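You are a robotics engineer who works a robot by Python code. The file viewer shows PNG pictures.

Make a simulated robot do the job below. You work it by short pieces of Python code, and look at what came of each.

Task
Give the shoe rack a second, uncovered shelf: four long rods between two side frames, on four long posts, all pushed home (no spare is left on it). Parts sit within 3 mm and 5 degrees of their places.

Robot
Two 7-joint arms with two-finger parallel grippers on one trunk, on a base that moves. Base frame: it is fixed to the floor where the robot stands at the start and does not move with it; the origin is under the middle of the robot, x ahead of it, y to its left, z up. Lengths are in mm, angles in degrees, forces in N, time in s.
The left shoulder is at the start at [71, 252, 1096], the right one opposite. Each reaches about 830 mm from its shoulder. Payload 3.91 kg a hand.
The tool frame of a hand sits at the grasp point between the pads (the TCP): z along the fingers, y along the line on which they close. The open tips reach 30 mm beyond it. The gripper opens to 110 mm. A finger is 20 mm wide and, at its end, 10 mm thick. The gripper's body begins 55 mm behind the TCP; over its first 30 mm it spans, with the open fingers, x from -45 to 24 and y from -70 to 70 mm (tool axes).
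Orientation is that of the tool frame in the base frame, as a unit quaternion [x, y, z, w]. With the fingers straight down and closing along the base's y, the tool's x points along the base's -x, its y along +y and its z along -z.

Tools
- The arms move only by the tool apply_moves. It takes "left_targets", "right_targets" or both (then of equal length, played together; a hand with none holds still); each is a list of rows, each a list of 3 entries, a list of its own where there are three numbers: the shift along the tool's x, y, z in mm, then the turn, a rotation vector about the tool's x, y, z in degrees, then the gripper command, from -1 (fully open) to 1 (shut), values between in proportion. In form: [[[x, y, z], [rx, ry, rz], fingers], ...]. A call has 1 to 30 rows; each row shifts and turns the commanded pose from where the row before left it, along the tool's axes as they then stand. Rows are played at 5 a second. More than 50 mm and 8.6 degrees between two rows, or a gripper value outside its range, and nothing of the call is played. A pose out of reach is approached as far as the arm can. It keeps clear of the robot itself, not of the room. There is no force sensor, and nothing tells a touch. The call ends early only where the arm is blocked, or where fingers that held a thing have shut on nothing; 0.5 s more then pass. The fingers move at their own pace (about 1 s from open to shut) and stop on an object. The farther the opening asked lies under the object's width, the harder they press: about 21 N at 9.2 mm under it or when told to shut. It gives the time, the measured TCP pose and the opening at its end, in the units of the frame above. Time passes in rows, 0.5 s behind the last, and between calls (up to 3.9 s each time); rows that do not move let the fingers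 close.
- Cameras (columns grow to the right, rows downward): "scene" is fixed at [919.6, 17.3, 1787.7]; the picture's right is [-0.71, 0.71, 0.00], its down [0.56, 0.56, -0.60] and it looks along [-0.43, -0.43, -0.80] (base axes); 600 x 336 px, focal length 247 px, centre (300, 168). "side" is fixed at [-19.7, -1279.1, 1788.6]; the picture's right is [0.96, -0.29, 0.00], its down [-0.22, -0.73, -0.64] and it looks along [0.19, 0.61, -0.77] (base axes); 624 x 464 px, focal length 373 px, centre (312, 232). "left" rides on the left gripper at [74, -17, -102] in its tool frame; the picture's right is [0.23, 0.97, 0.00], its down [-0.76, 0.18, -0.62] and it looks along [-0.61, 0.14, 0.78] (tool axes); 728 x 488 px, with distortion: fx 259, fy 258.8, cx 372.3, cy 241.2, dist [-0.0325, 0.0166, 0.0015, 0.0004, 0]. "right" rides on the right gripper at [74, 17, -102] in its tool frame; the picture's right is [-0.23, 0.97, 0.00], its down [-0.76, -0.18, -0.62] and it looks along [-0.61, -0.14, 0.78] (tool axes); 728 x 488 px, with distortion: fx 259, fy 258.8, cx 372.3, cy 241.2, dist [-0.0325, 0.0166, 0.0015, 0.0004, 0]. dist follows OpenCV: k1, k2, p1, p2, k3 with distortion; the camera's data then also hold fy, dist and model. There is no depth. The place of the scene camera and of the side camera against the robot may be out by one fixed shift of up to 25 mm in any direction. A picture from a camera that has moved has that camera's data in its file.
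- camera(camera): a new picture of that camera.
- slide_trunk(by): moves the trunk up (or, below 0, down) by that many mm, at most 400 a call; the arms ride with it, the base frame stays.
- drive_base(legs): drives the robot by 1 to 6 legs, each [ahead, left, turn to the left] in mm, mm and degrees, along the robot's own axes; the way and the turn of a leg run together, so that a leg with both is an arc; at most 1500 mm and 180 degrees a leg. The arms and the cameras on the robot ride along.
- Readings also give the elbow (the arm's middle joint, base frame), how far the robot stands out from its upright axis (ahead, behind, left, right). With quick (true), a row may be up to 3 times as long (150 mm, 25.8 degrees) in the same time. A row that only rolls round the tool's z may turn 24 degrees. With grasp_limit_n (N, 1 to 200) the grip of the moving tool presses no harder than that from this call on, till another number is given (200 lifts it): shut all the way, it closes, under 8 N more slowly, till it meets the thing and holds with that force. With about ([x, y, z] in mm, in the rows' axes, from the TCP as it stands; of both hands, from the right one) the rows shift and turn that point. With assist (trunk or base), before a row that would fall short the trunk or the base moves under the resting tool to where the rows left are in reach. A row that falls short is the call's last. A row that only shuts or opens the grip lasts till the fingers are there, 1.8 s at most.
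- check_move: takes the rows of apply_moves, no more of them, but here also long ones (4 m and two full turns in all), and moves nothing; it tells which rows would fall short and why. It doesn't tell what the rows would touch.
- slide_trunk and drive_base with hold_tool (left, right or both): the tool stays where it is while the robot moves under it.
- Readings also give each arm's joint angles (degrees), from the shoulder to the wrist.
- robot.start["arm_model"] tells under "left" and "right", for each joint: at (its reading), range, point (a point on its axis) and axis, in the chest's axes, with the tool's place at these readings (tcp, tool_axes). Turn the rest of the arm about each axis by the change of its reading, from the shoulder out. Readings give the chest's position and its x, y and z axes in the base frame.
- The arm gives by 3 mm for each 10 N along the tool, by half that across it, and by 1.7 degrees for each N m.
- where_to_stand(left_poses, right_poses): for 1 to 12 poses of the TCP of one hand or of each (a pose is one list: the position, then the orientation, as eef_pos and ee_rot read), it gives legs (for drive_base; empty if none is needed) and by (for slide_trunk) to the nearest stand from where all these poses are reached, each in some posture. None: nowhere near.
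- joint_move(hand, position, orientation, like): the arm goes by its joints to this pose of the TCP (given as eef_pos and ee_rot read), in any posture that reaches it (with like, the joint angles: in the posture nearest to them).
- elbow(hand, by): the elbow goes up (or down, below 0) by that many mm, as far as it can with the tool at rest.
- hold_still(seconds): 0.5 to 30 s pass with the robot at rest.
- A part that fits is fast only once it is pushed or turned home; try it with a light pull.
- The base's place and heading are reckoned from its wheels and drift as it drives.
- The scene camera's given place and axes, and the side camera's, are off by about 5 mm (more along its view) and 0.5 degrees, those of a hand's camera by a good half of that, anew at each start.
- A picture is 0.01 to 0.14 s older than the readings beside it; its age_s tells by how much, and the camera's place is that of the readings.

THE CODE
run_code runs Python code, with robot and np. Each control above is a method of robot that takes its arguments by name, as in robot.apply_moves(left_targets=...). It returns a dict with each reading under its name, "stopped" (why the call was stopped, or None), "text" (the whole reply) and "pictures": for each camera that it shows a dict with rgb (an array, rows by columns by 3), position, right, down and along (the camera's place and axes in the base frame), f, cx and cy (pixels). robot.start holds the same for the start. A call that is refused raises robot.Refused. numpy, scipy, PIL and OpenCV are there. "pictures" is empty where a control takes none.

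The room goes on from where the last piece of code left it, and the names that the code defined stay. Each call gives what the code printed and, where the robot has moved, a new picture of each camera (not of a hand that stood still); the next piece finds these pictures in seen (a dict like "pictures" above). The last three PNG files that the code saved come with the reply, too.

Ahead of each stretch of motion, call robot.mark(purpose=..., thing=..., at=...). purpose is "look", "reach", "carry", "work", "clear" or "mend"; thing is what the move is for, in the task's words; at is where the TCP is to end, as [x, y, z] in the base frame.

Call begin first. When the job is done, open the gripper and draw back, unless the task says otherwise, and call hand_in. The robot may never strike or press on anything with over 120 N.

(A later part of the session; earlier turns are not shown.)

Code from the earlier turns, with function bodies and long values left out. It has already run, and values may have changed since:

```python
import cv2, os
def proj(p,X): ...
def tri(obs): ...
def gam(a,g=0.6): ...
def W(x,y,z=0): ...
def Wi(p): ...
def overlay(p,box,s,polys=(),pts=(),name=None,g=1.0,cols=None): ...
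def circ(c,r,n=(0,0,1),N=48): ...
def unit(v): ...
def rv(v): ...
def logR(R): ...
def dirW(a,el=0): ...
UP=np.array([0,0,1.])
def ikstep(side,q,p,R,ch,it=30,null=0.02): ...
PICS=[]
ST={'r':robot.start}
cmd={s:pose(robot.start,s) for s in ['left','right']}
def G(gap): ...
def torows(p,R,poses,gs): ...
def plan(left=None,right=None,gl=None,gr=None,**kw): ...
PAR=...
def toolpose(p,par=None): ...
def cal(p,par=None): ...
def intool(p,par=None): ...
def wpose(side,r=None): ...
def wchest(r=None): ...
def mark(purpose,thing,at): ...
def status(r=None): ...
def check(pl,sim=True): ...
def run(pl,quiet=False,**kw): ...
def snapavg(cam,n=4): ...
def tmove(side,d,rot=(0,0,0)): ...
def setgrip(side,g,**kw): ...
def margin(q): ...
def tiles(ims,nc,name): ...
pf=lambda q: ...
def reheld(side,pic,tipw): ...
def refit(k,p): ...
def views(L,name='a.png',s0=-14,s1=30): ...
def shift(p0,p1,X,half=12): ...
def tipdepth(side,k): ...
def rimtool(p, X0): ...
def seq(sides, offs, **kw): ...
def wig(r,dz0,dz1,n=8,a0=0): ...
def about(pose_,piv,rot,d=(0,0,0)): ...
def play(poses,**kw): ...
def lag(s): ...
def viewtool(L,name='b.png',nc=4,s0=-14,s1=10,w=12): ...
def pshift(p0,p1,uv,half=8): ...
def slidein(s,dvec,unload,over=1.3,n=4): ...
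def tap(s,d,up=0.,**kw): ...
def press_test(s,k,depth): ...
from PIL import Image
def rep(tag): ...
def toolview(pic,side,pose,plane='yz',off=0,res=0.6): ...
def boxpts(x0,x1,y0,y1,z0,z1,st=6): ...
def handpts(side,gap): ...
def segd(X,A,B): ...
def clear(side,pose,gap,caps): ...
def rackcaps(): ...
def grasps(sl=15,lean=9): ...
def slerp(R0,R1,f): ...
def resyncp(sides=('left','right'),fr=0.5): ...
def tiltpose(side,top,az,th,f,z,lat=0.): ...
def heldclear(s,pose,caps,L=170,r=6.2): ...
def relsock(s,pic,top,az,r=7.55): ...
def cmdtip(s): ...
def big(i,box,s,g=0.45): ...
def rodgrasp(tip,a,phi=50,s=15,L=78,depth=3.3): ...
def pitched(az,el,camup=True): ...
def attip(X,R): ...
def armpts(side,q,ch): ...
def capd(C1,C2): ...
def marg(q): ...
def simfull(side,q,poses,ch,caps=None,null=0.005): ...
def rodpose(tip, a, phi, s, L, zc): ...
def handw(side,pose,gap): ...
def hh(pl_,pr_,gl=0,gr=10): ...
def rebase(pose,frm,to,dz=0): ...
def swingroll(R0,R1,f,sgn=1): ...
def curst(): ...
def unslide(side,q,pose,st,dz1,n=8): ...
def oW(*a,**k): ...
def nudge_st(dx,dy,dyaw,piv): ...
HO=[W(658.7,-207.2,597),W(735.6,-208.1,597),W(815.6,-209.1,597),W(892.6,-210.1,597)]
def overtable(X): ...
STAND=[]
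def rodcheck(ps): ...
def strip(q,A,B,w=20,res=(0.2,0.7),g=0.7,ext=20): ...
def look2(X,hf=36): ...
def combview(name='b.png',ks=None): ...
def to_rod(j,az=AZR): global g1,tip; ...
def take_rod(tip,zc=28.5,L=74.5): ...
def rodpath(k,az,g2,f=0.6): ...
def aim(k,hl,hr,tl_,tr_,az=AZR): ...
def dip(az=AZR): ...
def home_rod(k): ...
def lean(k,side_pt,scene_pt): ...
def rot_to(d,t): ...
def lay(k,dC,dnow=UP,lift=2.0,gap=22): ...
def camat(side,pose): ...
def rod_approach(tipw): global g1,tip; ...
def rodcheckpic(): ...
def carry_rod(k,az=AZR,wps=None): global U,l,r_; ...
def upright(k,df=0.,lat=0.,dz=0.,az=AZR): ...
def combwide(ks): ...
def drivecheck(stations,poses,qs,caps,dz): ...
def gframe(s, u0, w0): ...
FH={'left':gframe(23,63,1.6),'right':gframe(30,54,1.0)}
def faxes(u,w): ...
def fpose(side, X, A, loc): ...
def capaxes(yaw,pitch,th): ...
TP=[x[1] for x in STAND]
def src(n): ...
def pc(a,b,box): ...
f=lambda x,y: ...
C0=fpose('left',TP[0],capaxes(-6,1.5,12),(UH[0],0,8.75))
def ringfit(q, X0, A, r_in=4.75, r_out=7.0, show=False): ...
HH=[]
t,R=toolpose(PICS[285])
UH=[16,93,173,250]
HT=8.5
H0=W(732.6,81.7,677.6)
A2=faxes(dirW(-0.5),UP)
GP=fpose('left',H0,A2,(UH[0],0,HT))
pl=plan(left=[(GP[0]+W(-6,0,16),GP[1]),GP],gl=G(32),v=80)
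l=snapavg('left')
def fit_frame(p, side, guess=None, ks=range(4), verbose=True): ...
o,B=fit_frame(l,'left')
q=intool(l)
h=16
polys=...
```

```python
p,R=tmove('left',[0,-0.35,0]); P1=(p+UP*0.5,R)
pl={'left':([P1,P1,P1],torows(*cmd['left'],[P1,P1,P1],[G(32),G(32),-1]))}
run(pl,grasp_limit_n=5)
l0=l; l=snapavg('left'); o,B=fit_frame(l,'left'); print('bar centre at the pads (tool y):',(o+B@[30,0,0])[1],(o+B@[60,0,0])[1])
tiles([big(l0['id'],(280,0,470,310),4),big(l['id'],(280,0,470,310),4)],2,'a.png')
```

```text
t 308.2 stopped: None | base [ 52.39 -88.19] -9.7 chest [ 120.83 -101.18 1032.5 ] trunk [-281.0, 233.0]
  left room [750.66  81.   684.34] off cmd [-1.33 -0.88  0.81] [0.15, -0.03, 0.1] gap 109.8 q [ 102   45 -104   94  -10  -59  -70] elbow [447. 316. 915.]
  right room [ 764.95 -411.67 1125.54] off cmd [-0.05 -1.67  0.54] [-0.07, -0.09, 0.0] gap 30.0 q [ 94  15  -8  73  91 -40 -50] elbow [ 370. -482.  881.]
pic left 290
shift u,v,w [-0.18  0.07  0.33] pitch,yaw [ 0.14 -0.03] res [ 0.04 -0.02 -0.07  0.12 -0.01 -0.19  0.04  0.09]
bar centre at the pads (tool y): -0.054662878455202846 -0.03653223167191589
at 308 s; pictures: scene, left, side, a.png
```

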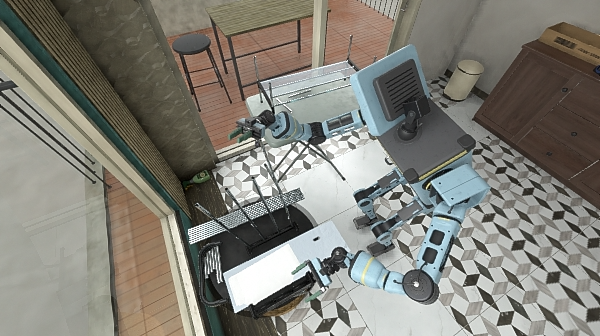

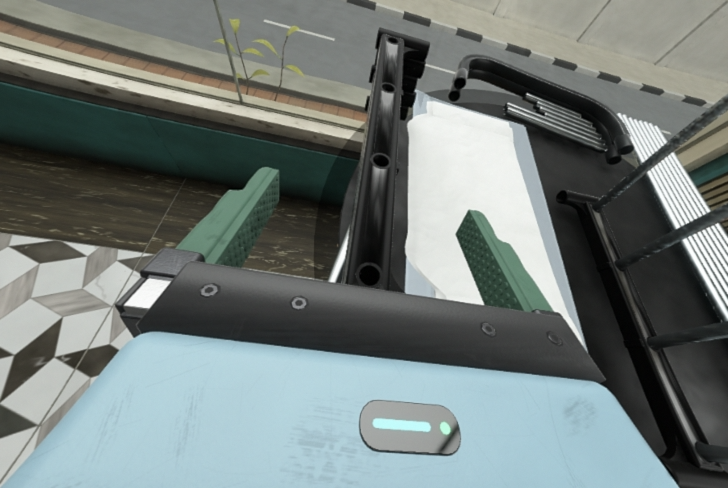

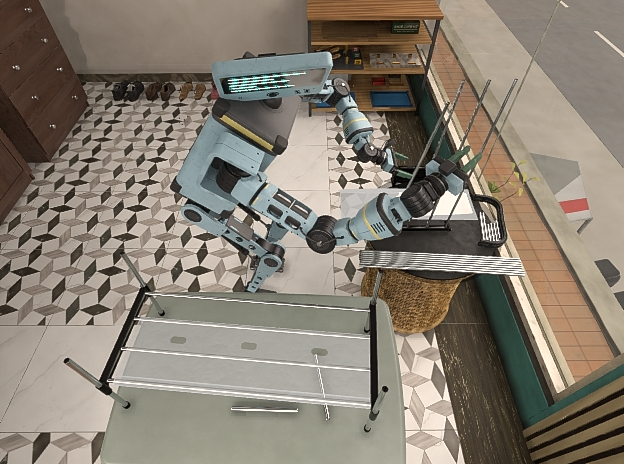

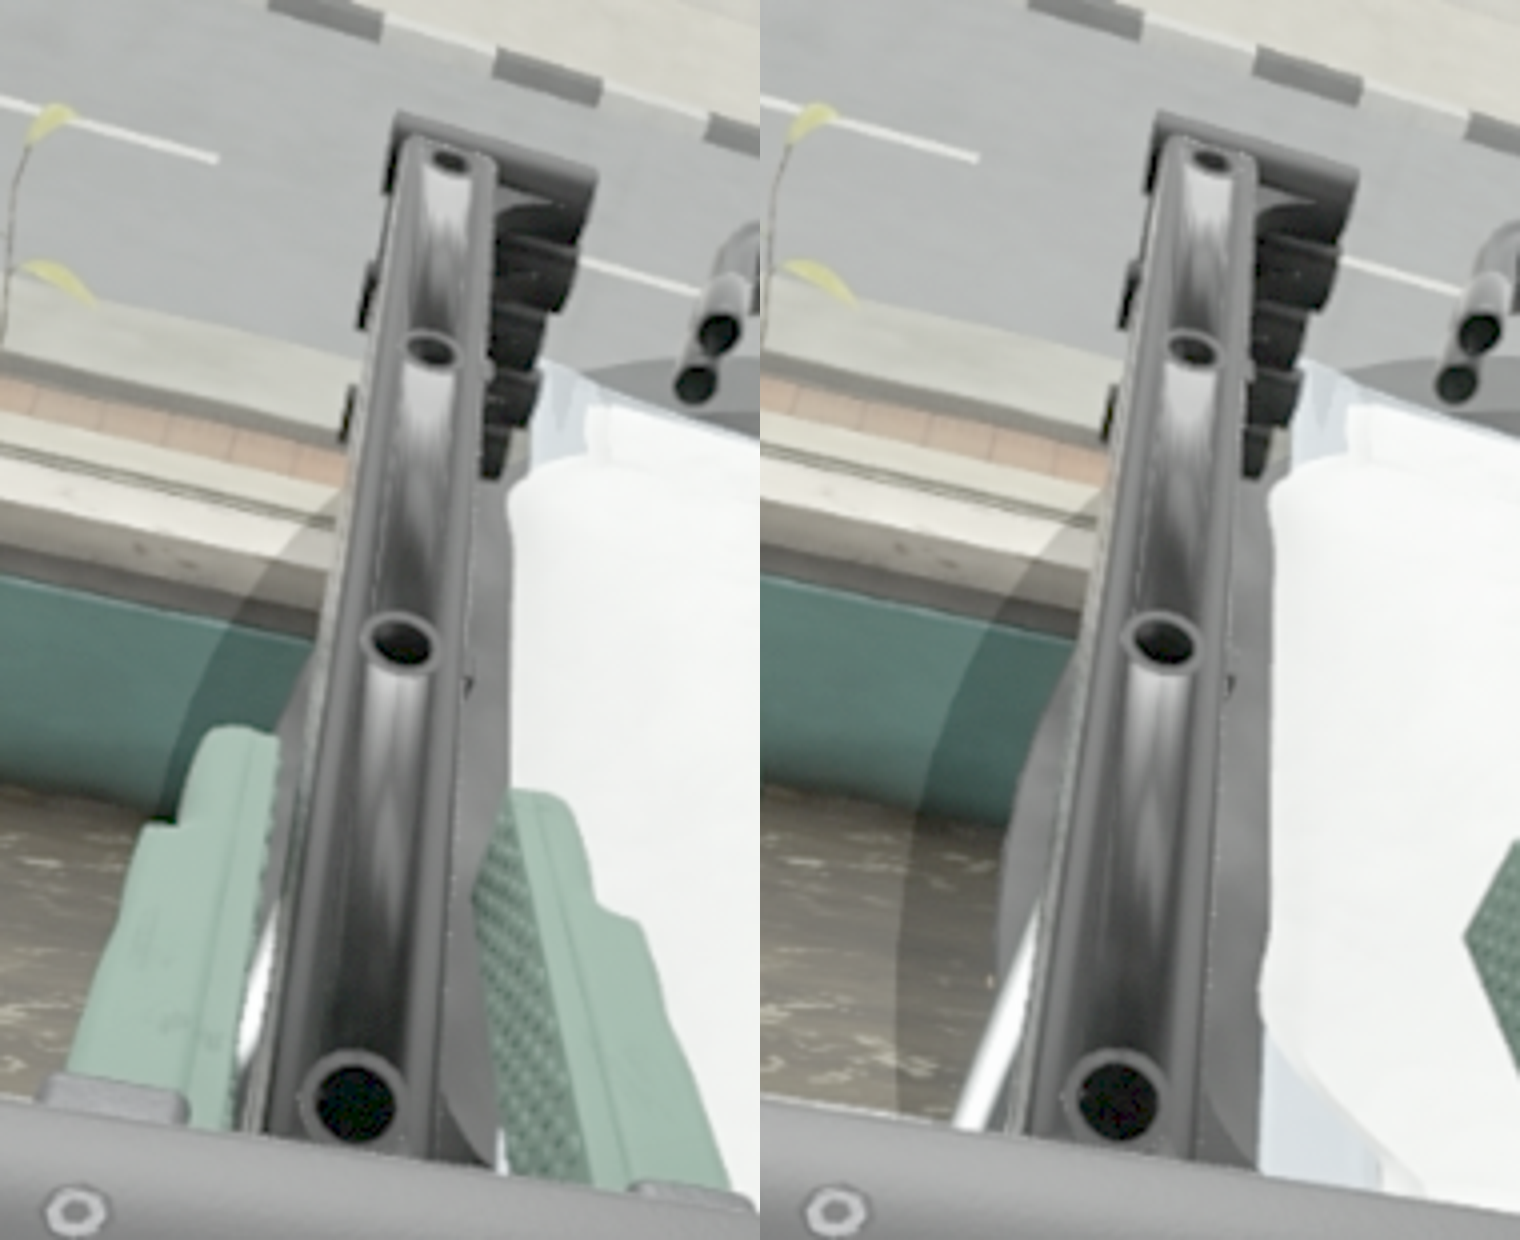

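```python
setgrip('left',G(26),quiet=True,grasp_limit_n=200)
setgrip('left',1,grasp_limit_n=6)
l0=l; l=snapavg('left'); o,B=fit_frame(l,'left'); print('bar centre at the pads (tool y):',(o+B@[30,0,0])[1],(o+B@[60,0,0])[1])
tiles([big(l0['id'],(280,0,470,310),4),big(l['id'],(280,0,470,310),4)],2,'a.png')
```

```text
t 310.0 stopped: None | base [ 52.39 -88.19] -9.7 chest [ 120.83 -101.18 1032.5 ] trunk [-281.0, 233.0]
  left room [750.64  81.06 684.19] off cmd [-1.35 -0.82  0.66] [0.15, 0.03, 0.1] gap 22.0 q [ 102   45 -104   94  -10  -59  -70] elbow [447. 316. 915.]
  right room [ 764.95 -411.67 1125.52] off cmd [-0.05 -1.67  0.52] [-0.07, -0.09, 0.0] gap 30.0 q [ 94  15  -8  73  91 -40 -50] elbow [ 370. -482.  881.]
pic left 291
shift u,v,w [-0.31  0.05  0.59] pitch,yaw [ 0.18 -0.03] res [ 0.03 -0.03 -0.03  0.13 -0.05 -0.2   0.05  0.09]
bar centre at the pads (tool y): -0.04120752591511005 -0.027895591994828283
at 310 s; pictures: scene, left, side, a.png
```

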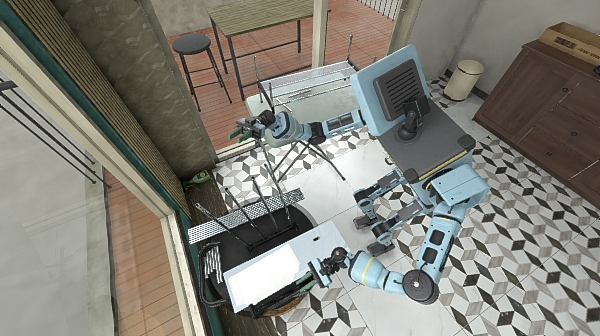

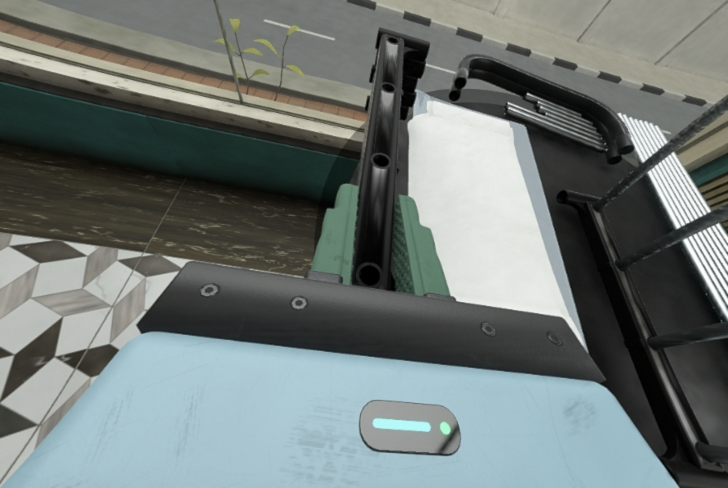

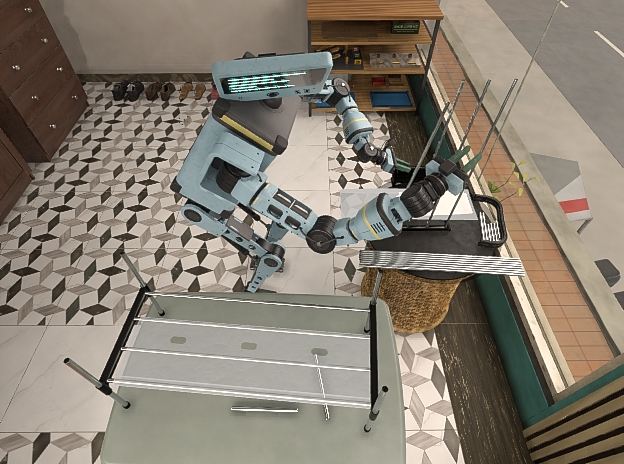

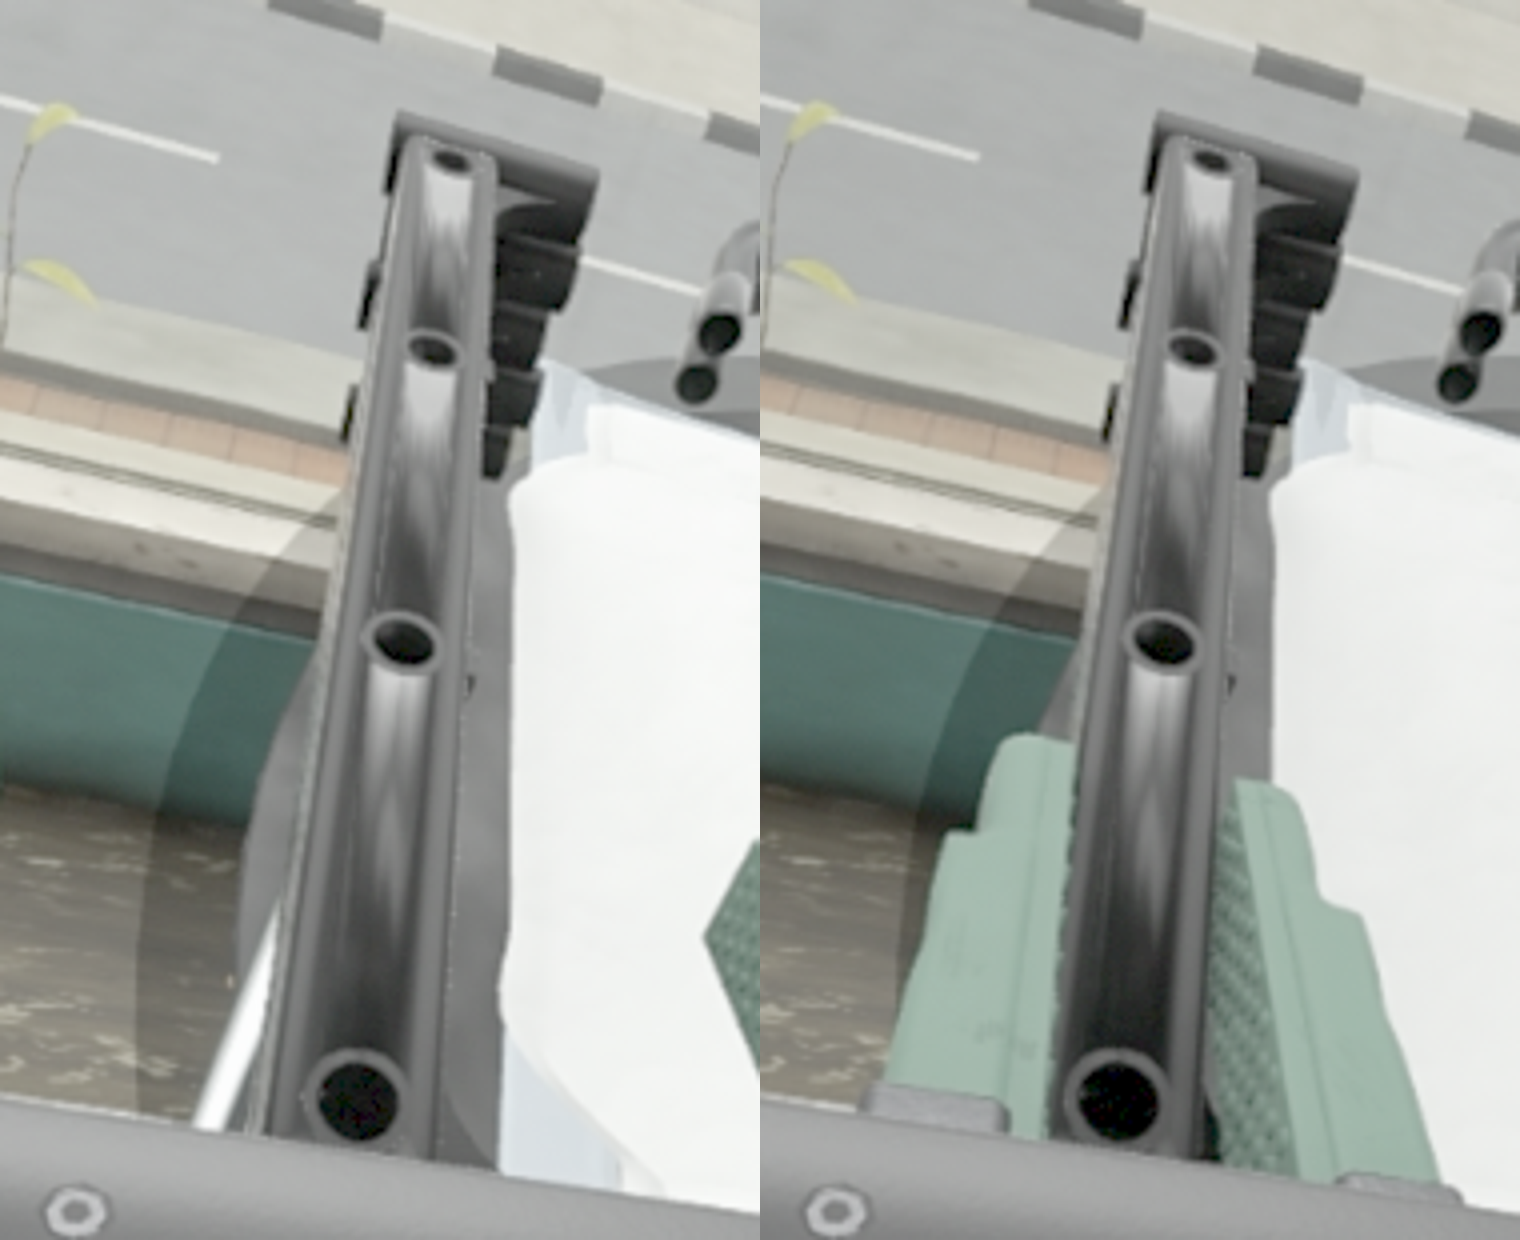

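```python
r=setgrip('left',1,quiet=True,grasp_limit_n=7.5); print(r['left_finger_gap'],r['clock'])
r=setgrip('left',1,grasp_limit_n=200)
l0=l; l=snapavg('left'); o,B=fit_frame(l,'left'); print('bar centre at the pads (tool y):',(o+B@[30,0,0])[1],(o+B@[60,0,0])[1])
tiles([big(l0['id'],(280,0,470,310),4),big(l['id'],(280,0,470,310),4)],2,'a.png')
```

```text
21.9 310.5
t 311.0 stopped: None | base [ 52.39 -88.19] -9.7 chest [ 120.83 -101.18 1032.5 ] trunk [-281.0, 233.0]
  left room [750.7   81.08 684.19] off cmd [-1.28 -0.8   0.66] [0.15, 0.03, 0.1] gap 21.4 q [ 102   45 -104   94  -10  -59  -70] elbow [447. 316. 915.]
  right room [ 764.95 -411.67 1125.52] off cmd [-0.05 -1.67  0.52] [-0.07, -0.09, 0.0] gap 30.0 q [ 94  15  -8  73  91 -40 -50] elbow [ 370. -482.  881.]
pic left 292
shift u,v,w [-0.29  0.05  0.57] pitch,yaw [ 0.18 -0.03] res [ 0.02 -0.03 -0.02  0.13 -0.05 -0.2   0.05  0.09]
bar centre at the pads (tool y): -0.03488434280996089 -0.02161776183748907
at 311 s; pictures: scene, side, a.png
```

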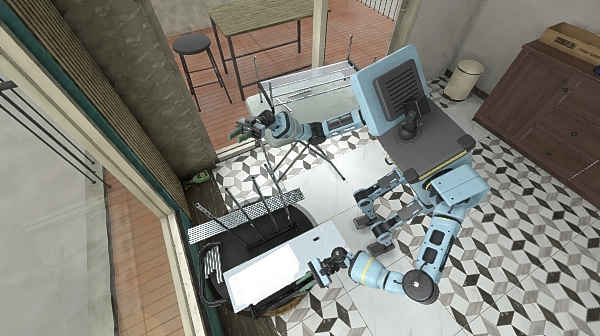

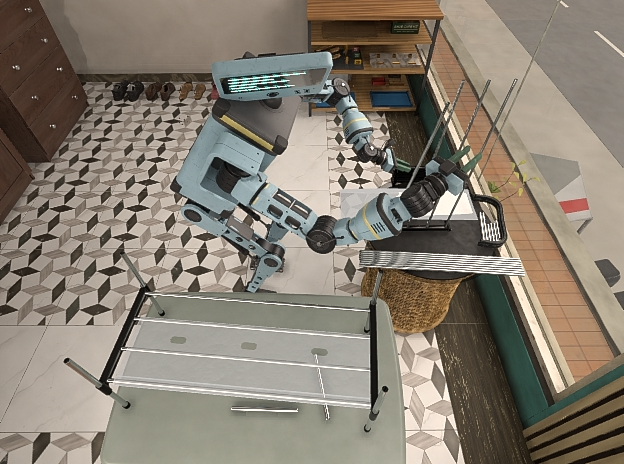

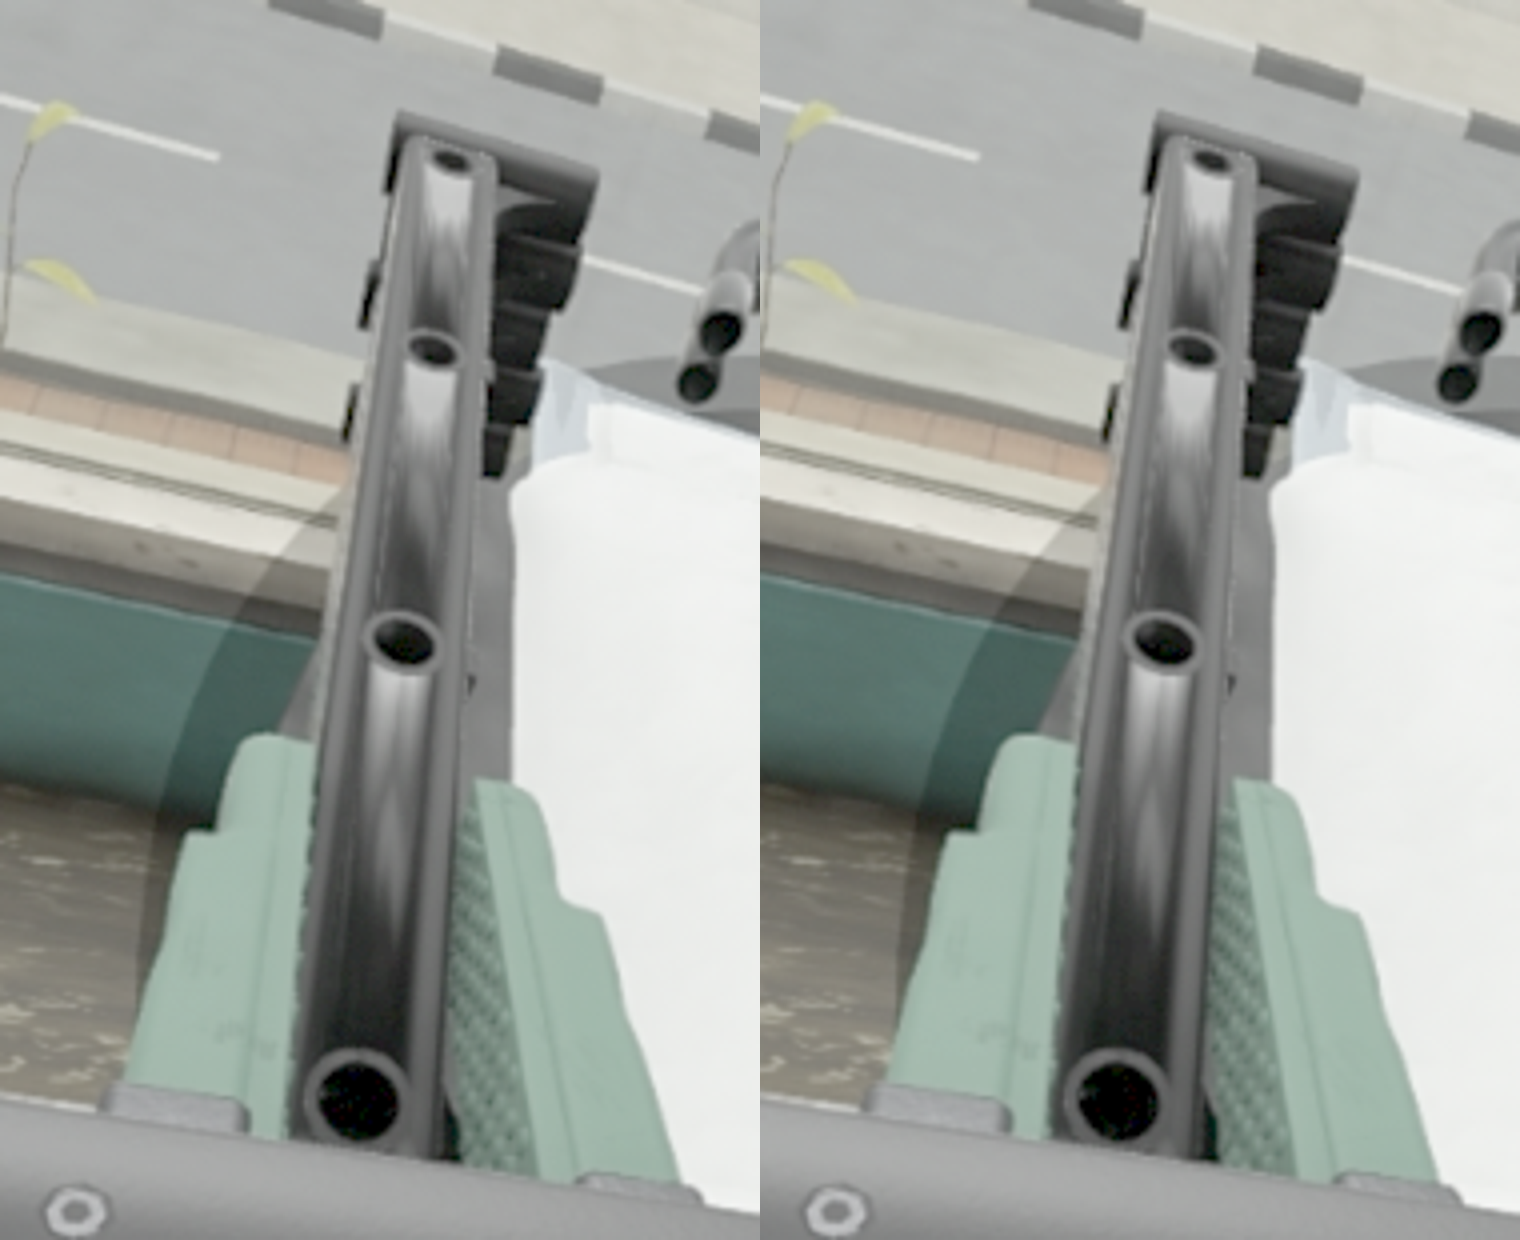

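```python
FH['left']=(o,B)
sc0=snapavg('scene',3); sd0=snapavg('side',3)
mark('carry','side frame',C0[0]); seq(['left'],[UP*2.0])
l0=l; l=snapavg('left'); o,B=fit_frame(l,'left'); sc=snapavg('scene',3); sd=snapavg('side',3)
print(pc(sc0,sc,(245,298,266,322)),pc(sd0,sd,(448,162,460,190)))
tiles([big(l0['id'],(340,10,460,130),7,0.35),big(l['id'],(340,10,460,130),7,0.35)],2,'a.png')
```

```text
pic scene 293
pic side 294
t 311.5 stopped: None | base [ 52.39 -88.19] -9.7 chest [ 120.83 -101.18 1032.5 ] trunk [-281.0, 233.0]
  left room [751.13  80.74 685.77] off cmd [-0.86 -1.14  0.25] [0.2, 0.1, 0.04] gap 21.5 q [ 102   45 -104   94   -9  -60  -70] elbow [448. 315. 917.]
  right room [ 764.95 -411.67 1125.54] off cmd [-0.05 -1.67  0.54] [-0.07, -0.09, 0.0] gap 30.0 q [ 94  15  -8  73  91 -40 -50] elbow [ 370. -482.  881.]
pic left 295
shift u,v,w [-0.02 -0.    0.03] pitch,yaw [0.01 0.  ] res [ 0.03 -0.02 -0.03  0.12 -0.05 -0.2   0.06  0.1 ]
pic scene 296
pic side 297
(0.998, array([ 0.02, -0.03], dtype=float32)) (0.998, array([-0.01,  0.03], dtype=float32))
at 312 s; pictures: scene, side, a.png
```

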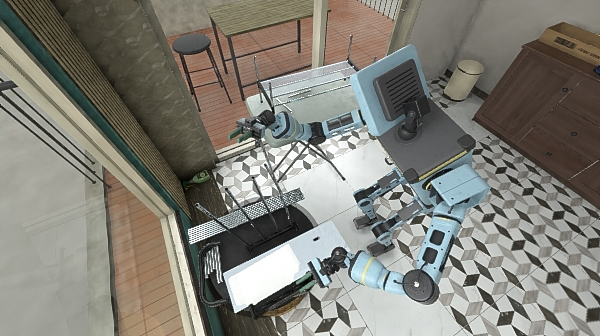

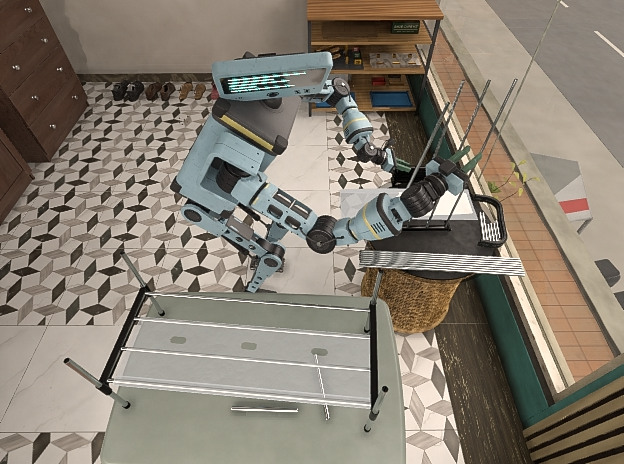

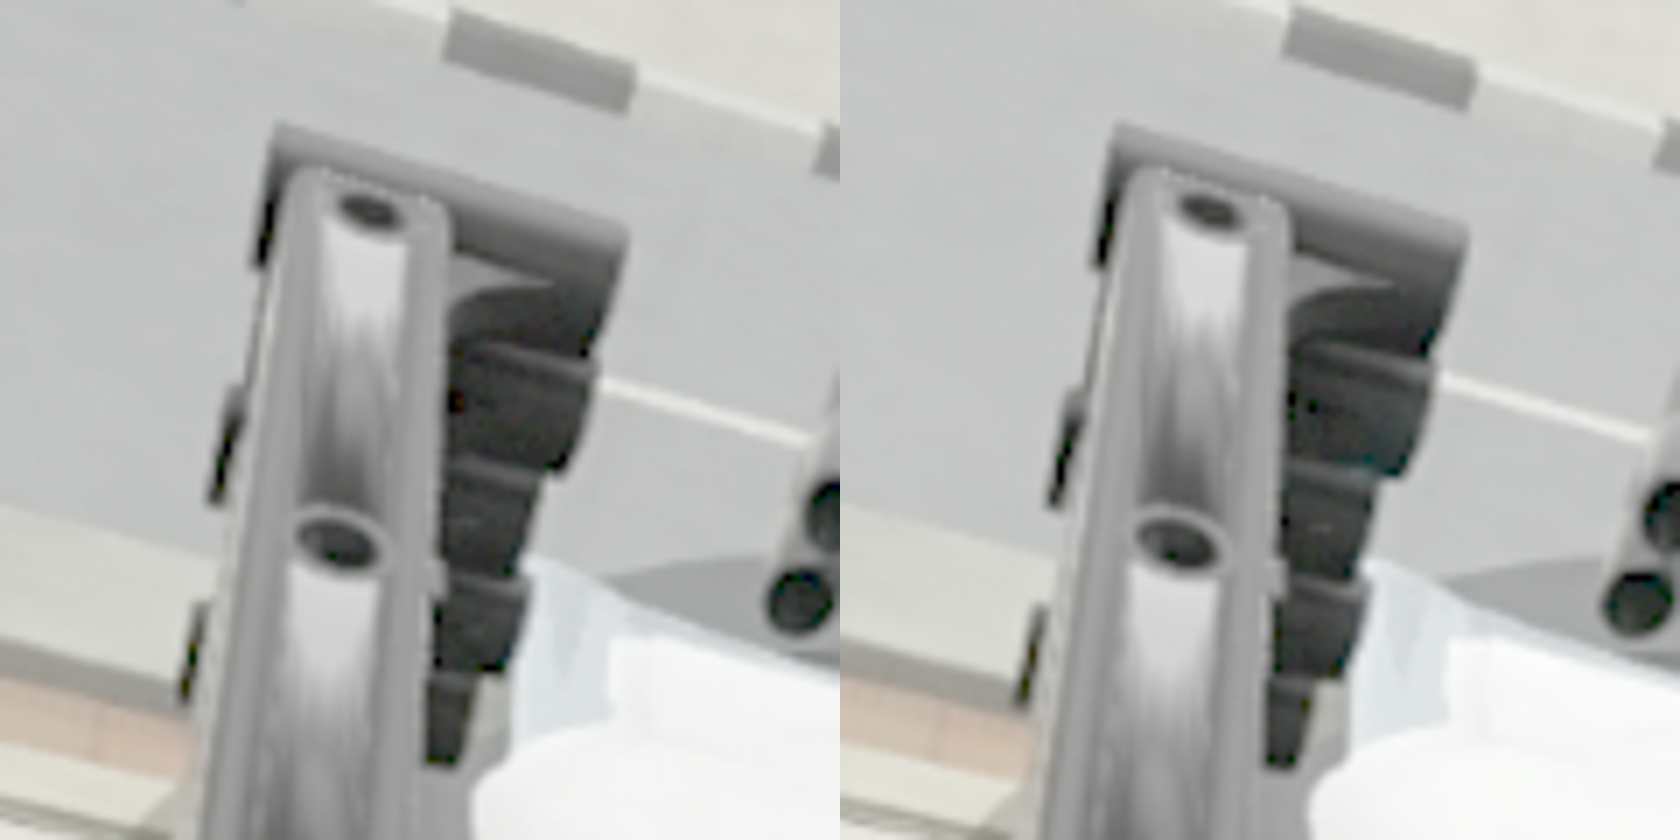

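```python
FH['left']=(o,B)
def fworld(side,pose=None):
    p,R=pose or cmd[side]; o,B=FH[side]; return p+R@o,R@B
def fpt(side,loc,pose=None):
    O,A=fworld(side,pose); return O+np.array(loc,float)@A.T
def fcaps(side,pose=None):
    f=lambda x:fpt(side,x,pose); return [(f([0,0,0]),f([266,0,0]),14),(f([0,-35,0]),f([0,35,0]),9),(f([266,-35,0]),f([266,35,0]),9)]
RD=[unit(TP[k]-HO[k]) for k in range(4)]; RODC=[(HO[k],TP[k],5) for k in range(4)]
h0=(UH[0],0,HT); X0=fpt('left',h0); A0=fworld('left')[1]
ch=wchest(); ql=np.array(ST['r']['left_joint angles'],float)
from scipy.interpolate import PchipInterpolator as PC
def carry(sgn,n=34,yaw=-6):
    Xe=TP[0]+RD[0]*38; e=Wi(Xe); x0=Wi(X0); T=np.array([0,.08,.2,.4,.6,.72,.85,1])
    Xs=PC(T,[x0,x0+[0,0,35],[715,80,800],[680,70,990],[670,45,1180],[675,-15,1245],[700,-150,1252],e])
    tot=180-sgn*7
    ro=PC([0,.07,.14,.75,.86,1],[0,0,9,tot-9,tot,tot]); yw=PC([0,.6,1],[-.5,0,yaw]); pt=PC([0,.6,1],[0,0,2]); out=[]
    for t in np.linspace(0,1,n+1)[1:]:
        u=dirW(float(yw(t)))*np.cos(np.radians(pt(t)))+UP*np.sin(np.radians(pt(t))); A=rv(u*sgn*float(ro(t)))@faxes(u,UP); out.append(fpose('left',W(*Xs(t)),A,h0))
    return out
for sgn in (1,-1):
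    ps=carry(sgn); q1,i=simfull('left',ql,ps,ch,STAND)
    print(sgn,np.round(q1),i,'hand',min(min(clear('left',p,21,RODC)) for p in ps),'frame',round(min(capd(fcaps('left',p),RODC) for p in ps)),'end err',logR(fworld('left',ps[-1])[1]@capaxes(-6,2,7).T),'hh',hh(ps[-1],cmd['right'],21,30))
    rows=torows(*cmd['left'],ps,[1]*len(ps)); print(max(np.linalg.norm(r[0]) for r in rows),max(np.linalg.norm(r[1]) for r in rows))
```

```text
1 [ 170.  -23. -147.   58.   53.  -59. -172.] {'m': 0, 'e': np.float64(342.4), 'c': 90, 's6': 59, 'dq': 11} hand 5.3 frame 28 end err [ 0. -0.  0.] hh 79
34.43152836637263 9.259300834856043
-1 [122. -12. -54.  60. -37. -63.  76.] {'m': 11, 'e': np.float64(0.0), 'c': 83, 's6': 44, 'dq': 9} hand 5.3 frame 28 end err [-0.  0. -0.] hh 79
34.98118462883835 10.235464275746297
at 312 s; pictures: none, as the robot has not moved
```

```python
def carry(sgn,n=30,yaw=-6):
    Xe=TP[0]+RD[0]*42; e=Wi(Xe); x0=Wi(X0); T=np.array([0,.08,.2,.38,.58,.70,.85,1])
    Xs=PC(T,[x0,x0+[0,0,30],[715,80,800],[685,75,990],[675,55,1180],[680,0,1252],[705,-160,1260],e])
    tot=180-sgn*7
    ro=PC([0,.07,.14,.78,.9,1],[0,0,9,tot-9,tot,tot]); yw=PC([0,.6,1],[-.5,0,yaw]); pt=PC([0,.6,1],[0,0,2]); out=[]
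    for t in np.linspace(0,1,n+1)[1:]:
        u=dirW(float(yw(t)))*np.cos(np.radians(pt(t)))+UP*np.sin(np.radians(pt(t))); A=rv(u*sgn*float(ro(t)))@faxes(u,UP); out.append(fpose('left',W(*Xs(t)),A,h0))
    return out
ps=carry(-1); q_=ql.copy()
for p in ps:
    q_,e,el=ikstep('left',q_,*p,ch,null=0.005); print(np.round(Wi(p[0])),np.round(q_),np.round(Wi(el)),min(clear('left',p,21,RODC)),round(capd(fcaps('left',p),RODC)),np.round(Wi(fpt('left',[266,0,0],p))))
pl={'left':(ps,torows(*cmd['left'],ps,[1]*len(ps)))}; check(pl,False)
```

```text
[752.  82. 695.] [ 103.   45. -104.   96.   -9.  -60.  -71.] [445. 319. 919.] 213.8 235 [982.  80. 682.]
[752.  82. 709.] [ 104.   46. -104.   98.   -7.  -60.  -72.] [445. 323. 926.] 212.5 233 [982.  81. 696.]
[751.  82. 727.] [ 105.   48. -103.  100.   -5.  -60.  -72.] [443. 330. 934.] 212.8 231 [981.  80. 713.]
[747.  82. 749.] [ 106.   51. -101.  104.   -4.  -59.  -70.] [436. 343. 942.] 215.9 228 [977.  79. 736.]
[741.  82. 776.] [107.  54. -99. 108.  -2. -58. -67.] [428. 356. 951.] 219.2 223 [971.  78. 763.]
[735.  82. 805.] [108.  57. -96. 112.  -0. -56. -64.] [419. 369. 960.] 220.7 217 [965.  76. 792.]
[729.  82. 836.] [109.  60. -93. 115.   2. -54. -60.] [409. 381. 969.] 223.6 211 [959.  75. 824.]
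[723.  81. 870.] [110.  62. -90. 118.   5. -52. -55.] [399. 392. 977.] 227.0 206 [953.  73. 859.]
[716.  81. 907.] [111.  65. -86. 121.   8. -49. -49.] [389. 402. 985.] 223.1 201 [946.  71. 897.]
[710.  81. 943.] [112.  67. -82. 123.  10. -47. -42.] [381. 410. 991.] 220.2 199 [941.  69. 936.]
[706.  80. 978.] [112.  68. -78. 125.  11. -45. -34.] [375. 414. 995.] 218.3 198 [936.  68. 973.]
[ 703.   79. 1011.] [112.  69. -74. 125.  11. -44. -24.] [373. 416. 996.] 217.0 198 [ 933.   66. 1008.]
[ 701.   77. 1045.] [111.  69. -70. 126.  11. -44. -15.] [374. 415. 997.] 216.1 198 [ 931.   64. 1044.]
[ 698.   74. 1078.] [111.  67. -65. 126.  10. -45.  -5.] [379. 411. 996.] 211.7 192 [ 929.   61. 1080.]
[ 697.   71. 1110.] [110.  65. -61. 125.   9. -47.   4.] [389. 404. 994.] 203.7 181 [ 927.   58. 1115.]
[ 695.   66. 1140.] [110.  62. -57. 125.   7. -51.  13.] [402. 392. 991.] 196.0 169 [ 926.   55. 1147.]
[ 695.   61. 1167.] [110.  58. -53. 124.   6. -54.  20.] [418. 376. 988.] 188.5 157 [ 925.   51. 1176.]
[ 695.   53. 1191.] [110.  53. -50. 122.   4. -59.  26.] [436. 356. 984.] 180.1 144 [ 925.   45. 1202.]
[ 696.   40. 1216.] [111.  47. -48. 120.   1. -63.  31.] [457. 327. 984.] 169.0 128 [ 926.   33. 1228.]
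[ 698.   22. 1237.] [112.  40. -46. 117.  -2. -68.  36.] [476. 293. 985.] 156.8 113 [ 928.   16. 1250.]
[ 700.    1. 1247.] [113.  34. -46. 114.  -7. -71.  40.] [491. 260. 983.] 140.0 98 [ 930.   -4. 1261.]
[ 703.  -28. 1250.] [113.  27. -46. 111. -12. -73.  45.] [502. 222. 980.] 116.5 77 [ 933.  -33. 1265.]
[ 708.  -66. 1253.] [114.  19. -48. 105. -18. -74.  49.] [509. 179. 981.] 89.0 57 [ 939.  -73. 1268.]
[ 715. -108. 1254.] [115.  12. -49.  98. -23. -74.  53.] [512. 137. 985.] 70.4 50 [ 945. -115. 1270.]
[ 722. -146. 1255.] [116.   6. -50.  91. -27. -73.  58.] [509.  99. 991.] 64.3 45 [ 951. -155. 1272.]
[ 728. -175. 1255.] [117.   1. -51.  84. -30. -72.  63.] [505.  72. 997.] 47.0 53 [ 958. -187. 1273.]
[ 734. -201. 1254.] [118.  -3. -51.  78. -32. -70.  66.] [ 499.   50. 1004.] 30.9 62 [ 964. -215. 1273.]
[ 741. -225. 1252.] [120.  -6. -52.  72. -34. -68.  69.] [ 494.   31. 1012.] 22.1 48 [ 970. -242. 1272.]
[ 748. -246. 1250.] [121.  -9. -53.  65. -36. -65.  72.] [ 487.   15. 1019.] 14.7 37 [ 976. -266. 1270.]
[ 755. -265. 1246.] [122. -12. -54.  59. -37. -62.  76.] [ 481.   -0. 1026.] 8.3 32 [ 983. -287. 1267.]
check: 30 rows; every row is in reach
at 312 s; pictures: scene, side
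```

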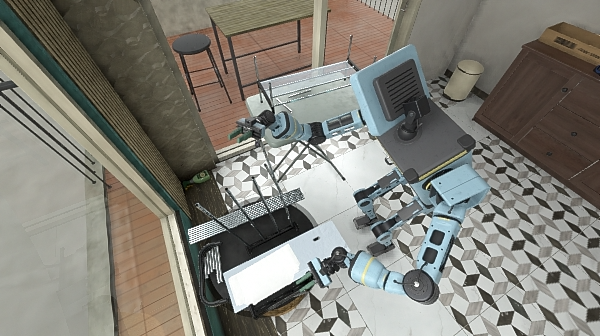

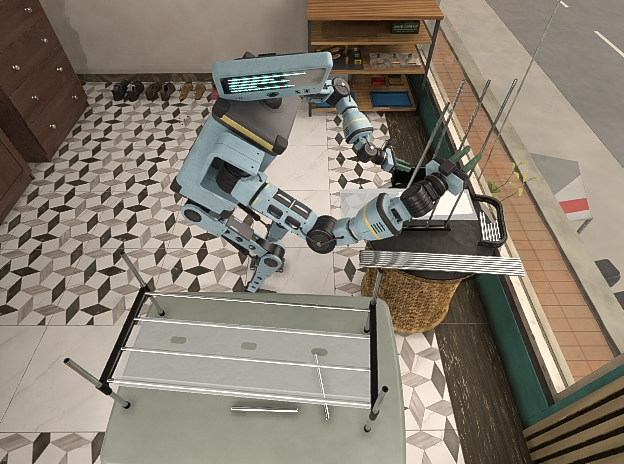

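```python
a=ps[:22]; run({'left':(a,torows(*cmd['left'],a,[1]*len(a)))},quiet=True,quick=True)
lA=snapavg('left'); o,B=fit_frame(lA,'left'); status()
assert np.linalg.norm((o+B@[266,0,0])-(FH['left'][0]+FH['left'][1]@[266,0,0]))<3 and np.linalg.norm(wpose('left')[0]-cmd['left'][0])<4
pl=plan(left=[ps[24],ps[26],ps[-1]],v=150); run(pl)
l=snapavg('left'); r_=snapavg('right')
Image.fromarray(gam(l['rgb'],0.6)).resize((1456,976),Image.BICUBIC).save('a.png')
Image.fromarray(gam(r_['rgb'],0.6)).resize((1456,976),Image.BICUBIC).save('b.png')
```

```text
pic left 298
shift u,v,w [ 0.17 -0.14 -1.03] pitch,yaw [-0.24  0.03] res [ 0.05  0.01 -0.07 -0.   -0.06 -0.03  0.08  0.02]
t 316.5 stopped: None | base [ 52.37 -88.09] -9.7 chest [ 120.93 -100.75 1032.1 ] trunk [-281.0, 233.0]
  left room [ 701.3   -27.72 1251.48] off cmd [-1.81  0.    1.21] [0.15, 0.11, 0.14] gap 21.5 q [114  27 -47 111 -12 -74  45] elbow [502. 223. 982.]
  right room [ 765.05 -411.21 1125.32] off cmd [ 0.05 -1.21  0.32] [-0.02, -0.03, -0.05] gap 30.0 q [ 94  15  -8  73  91 -40 -50] elbow [ 370. -482.  881.]
t 319.1 stopped: None | base [ 52.37 -88.09] -9.7 chest [ 120.9  -101.06 1032.4 ] trunk [-281.0, 233.0]
  left room [ 754.27 -265.03 1247.85] off cmd [-0.3  -0.41  2.01] [0.01, 0.08, 0.11] gap 21.5 q [123 -12 -54  59 -37 -62  76] elbow [ 479.   -1. 1028.]
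  right room [ 765.02 -411.48 1125.45] off cmd [ 0.02 -1.48  0.45] [-0.07, -0.08, 0.01] gap 30.0 q [ 94  15  -8  73  91 -40 -50] elbow [ 370. -482.  881.]
pic left 299
pic right 300
at 319 s; pictures: scene, left, side, a.png, b.png
```

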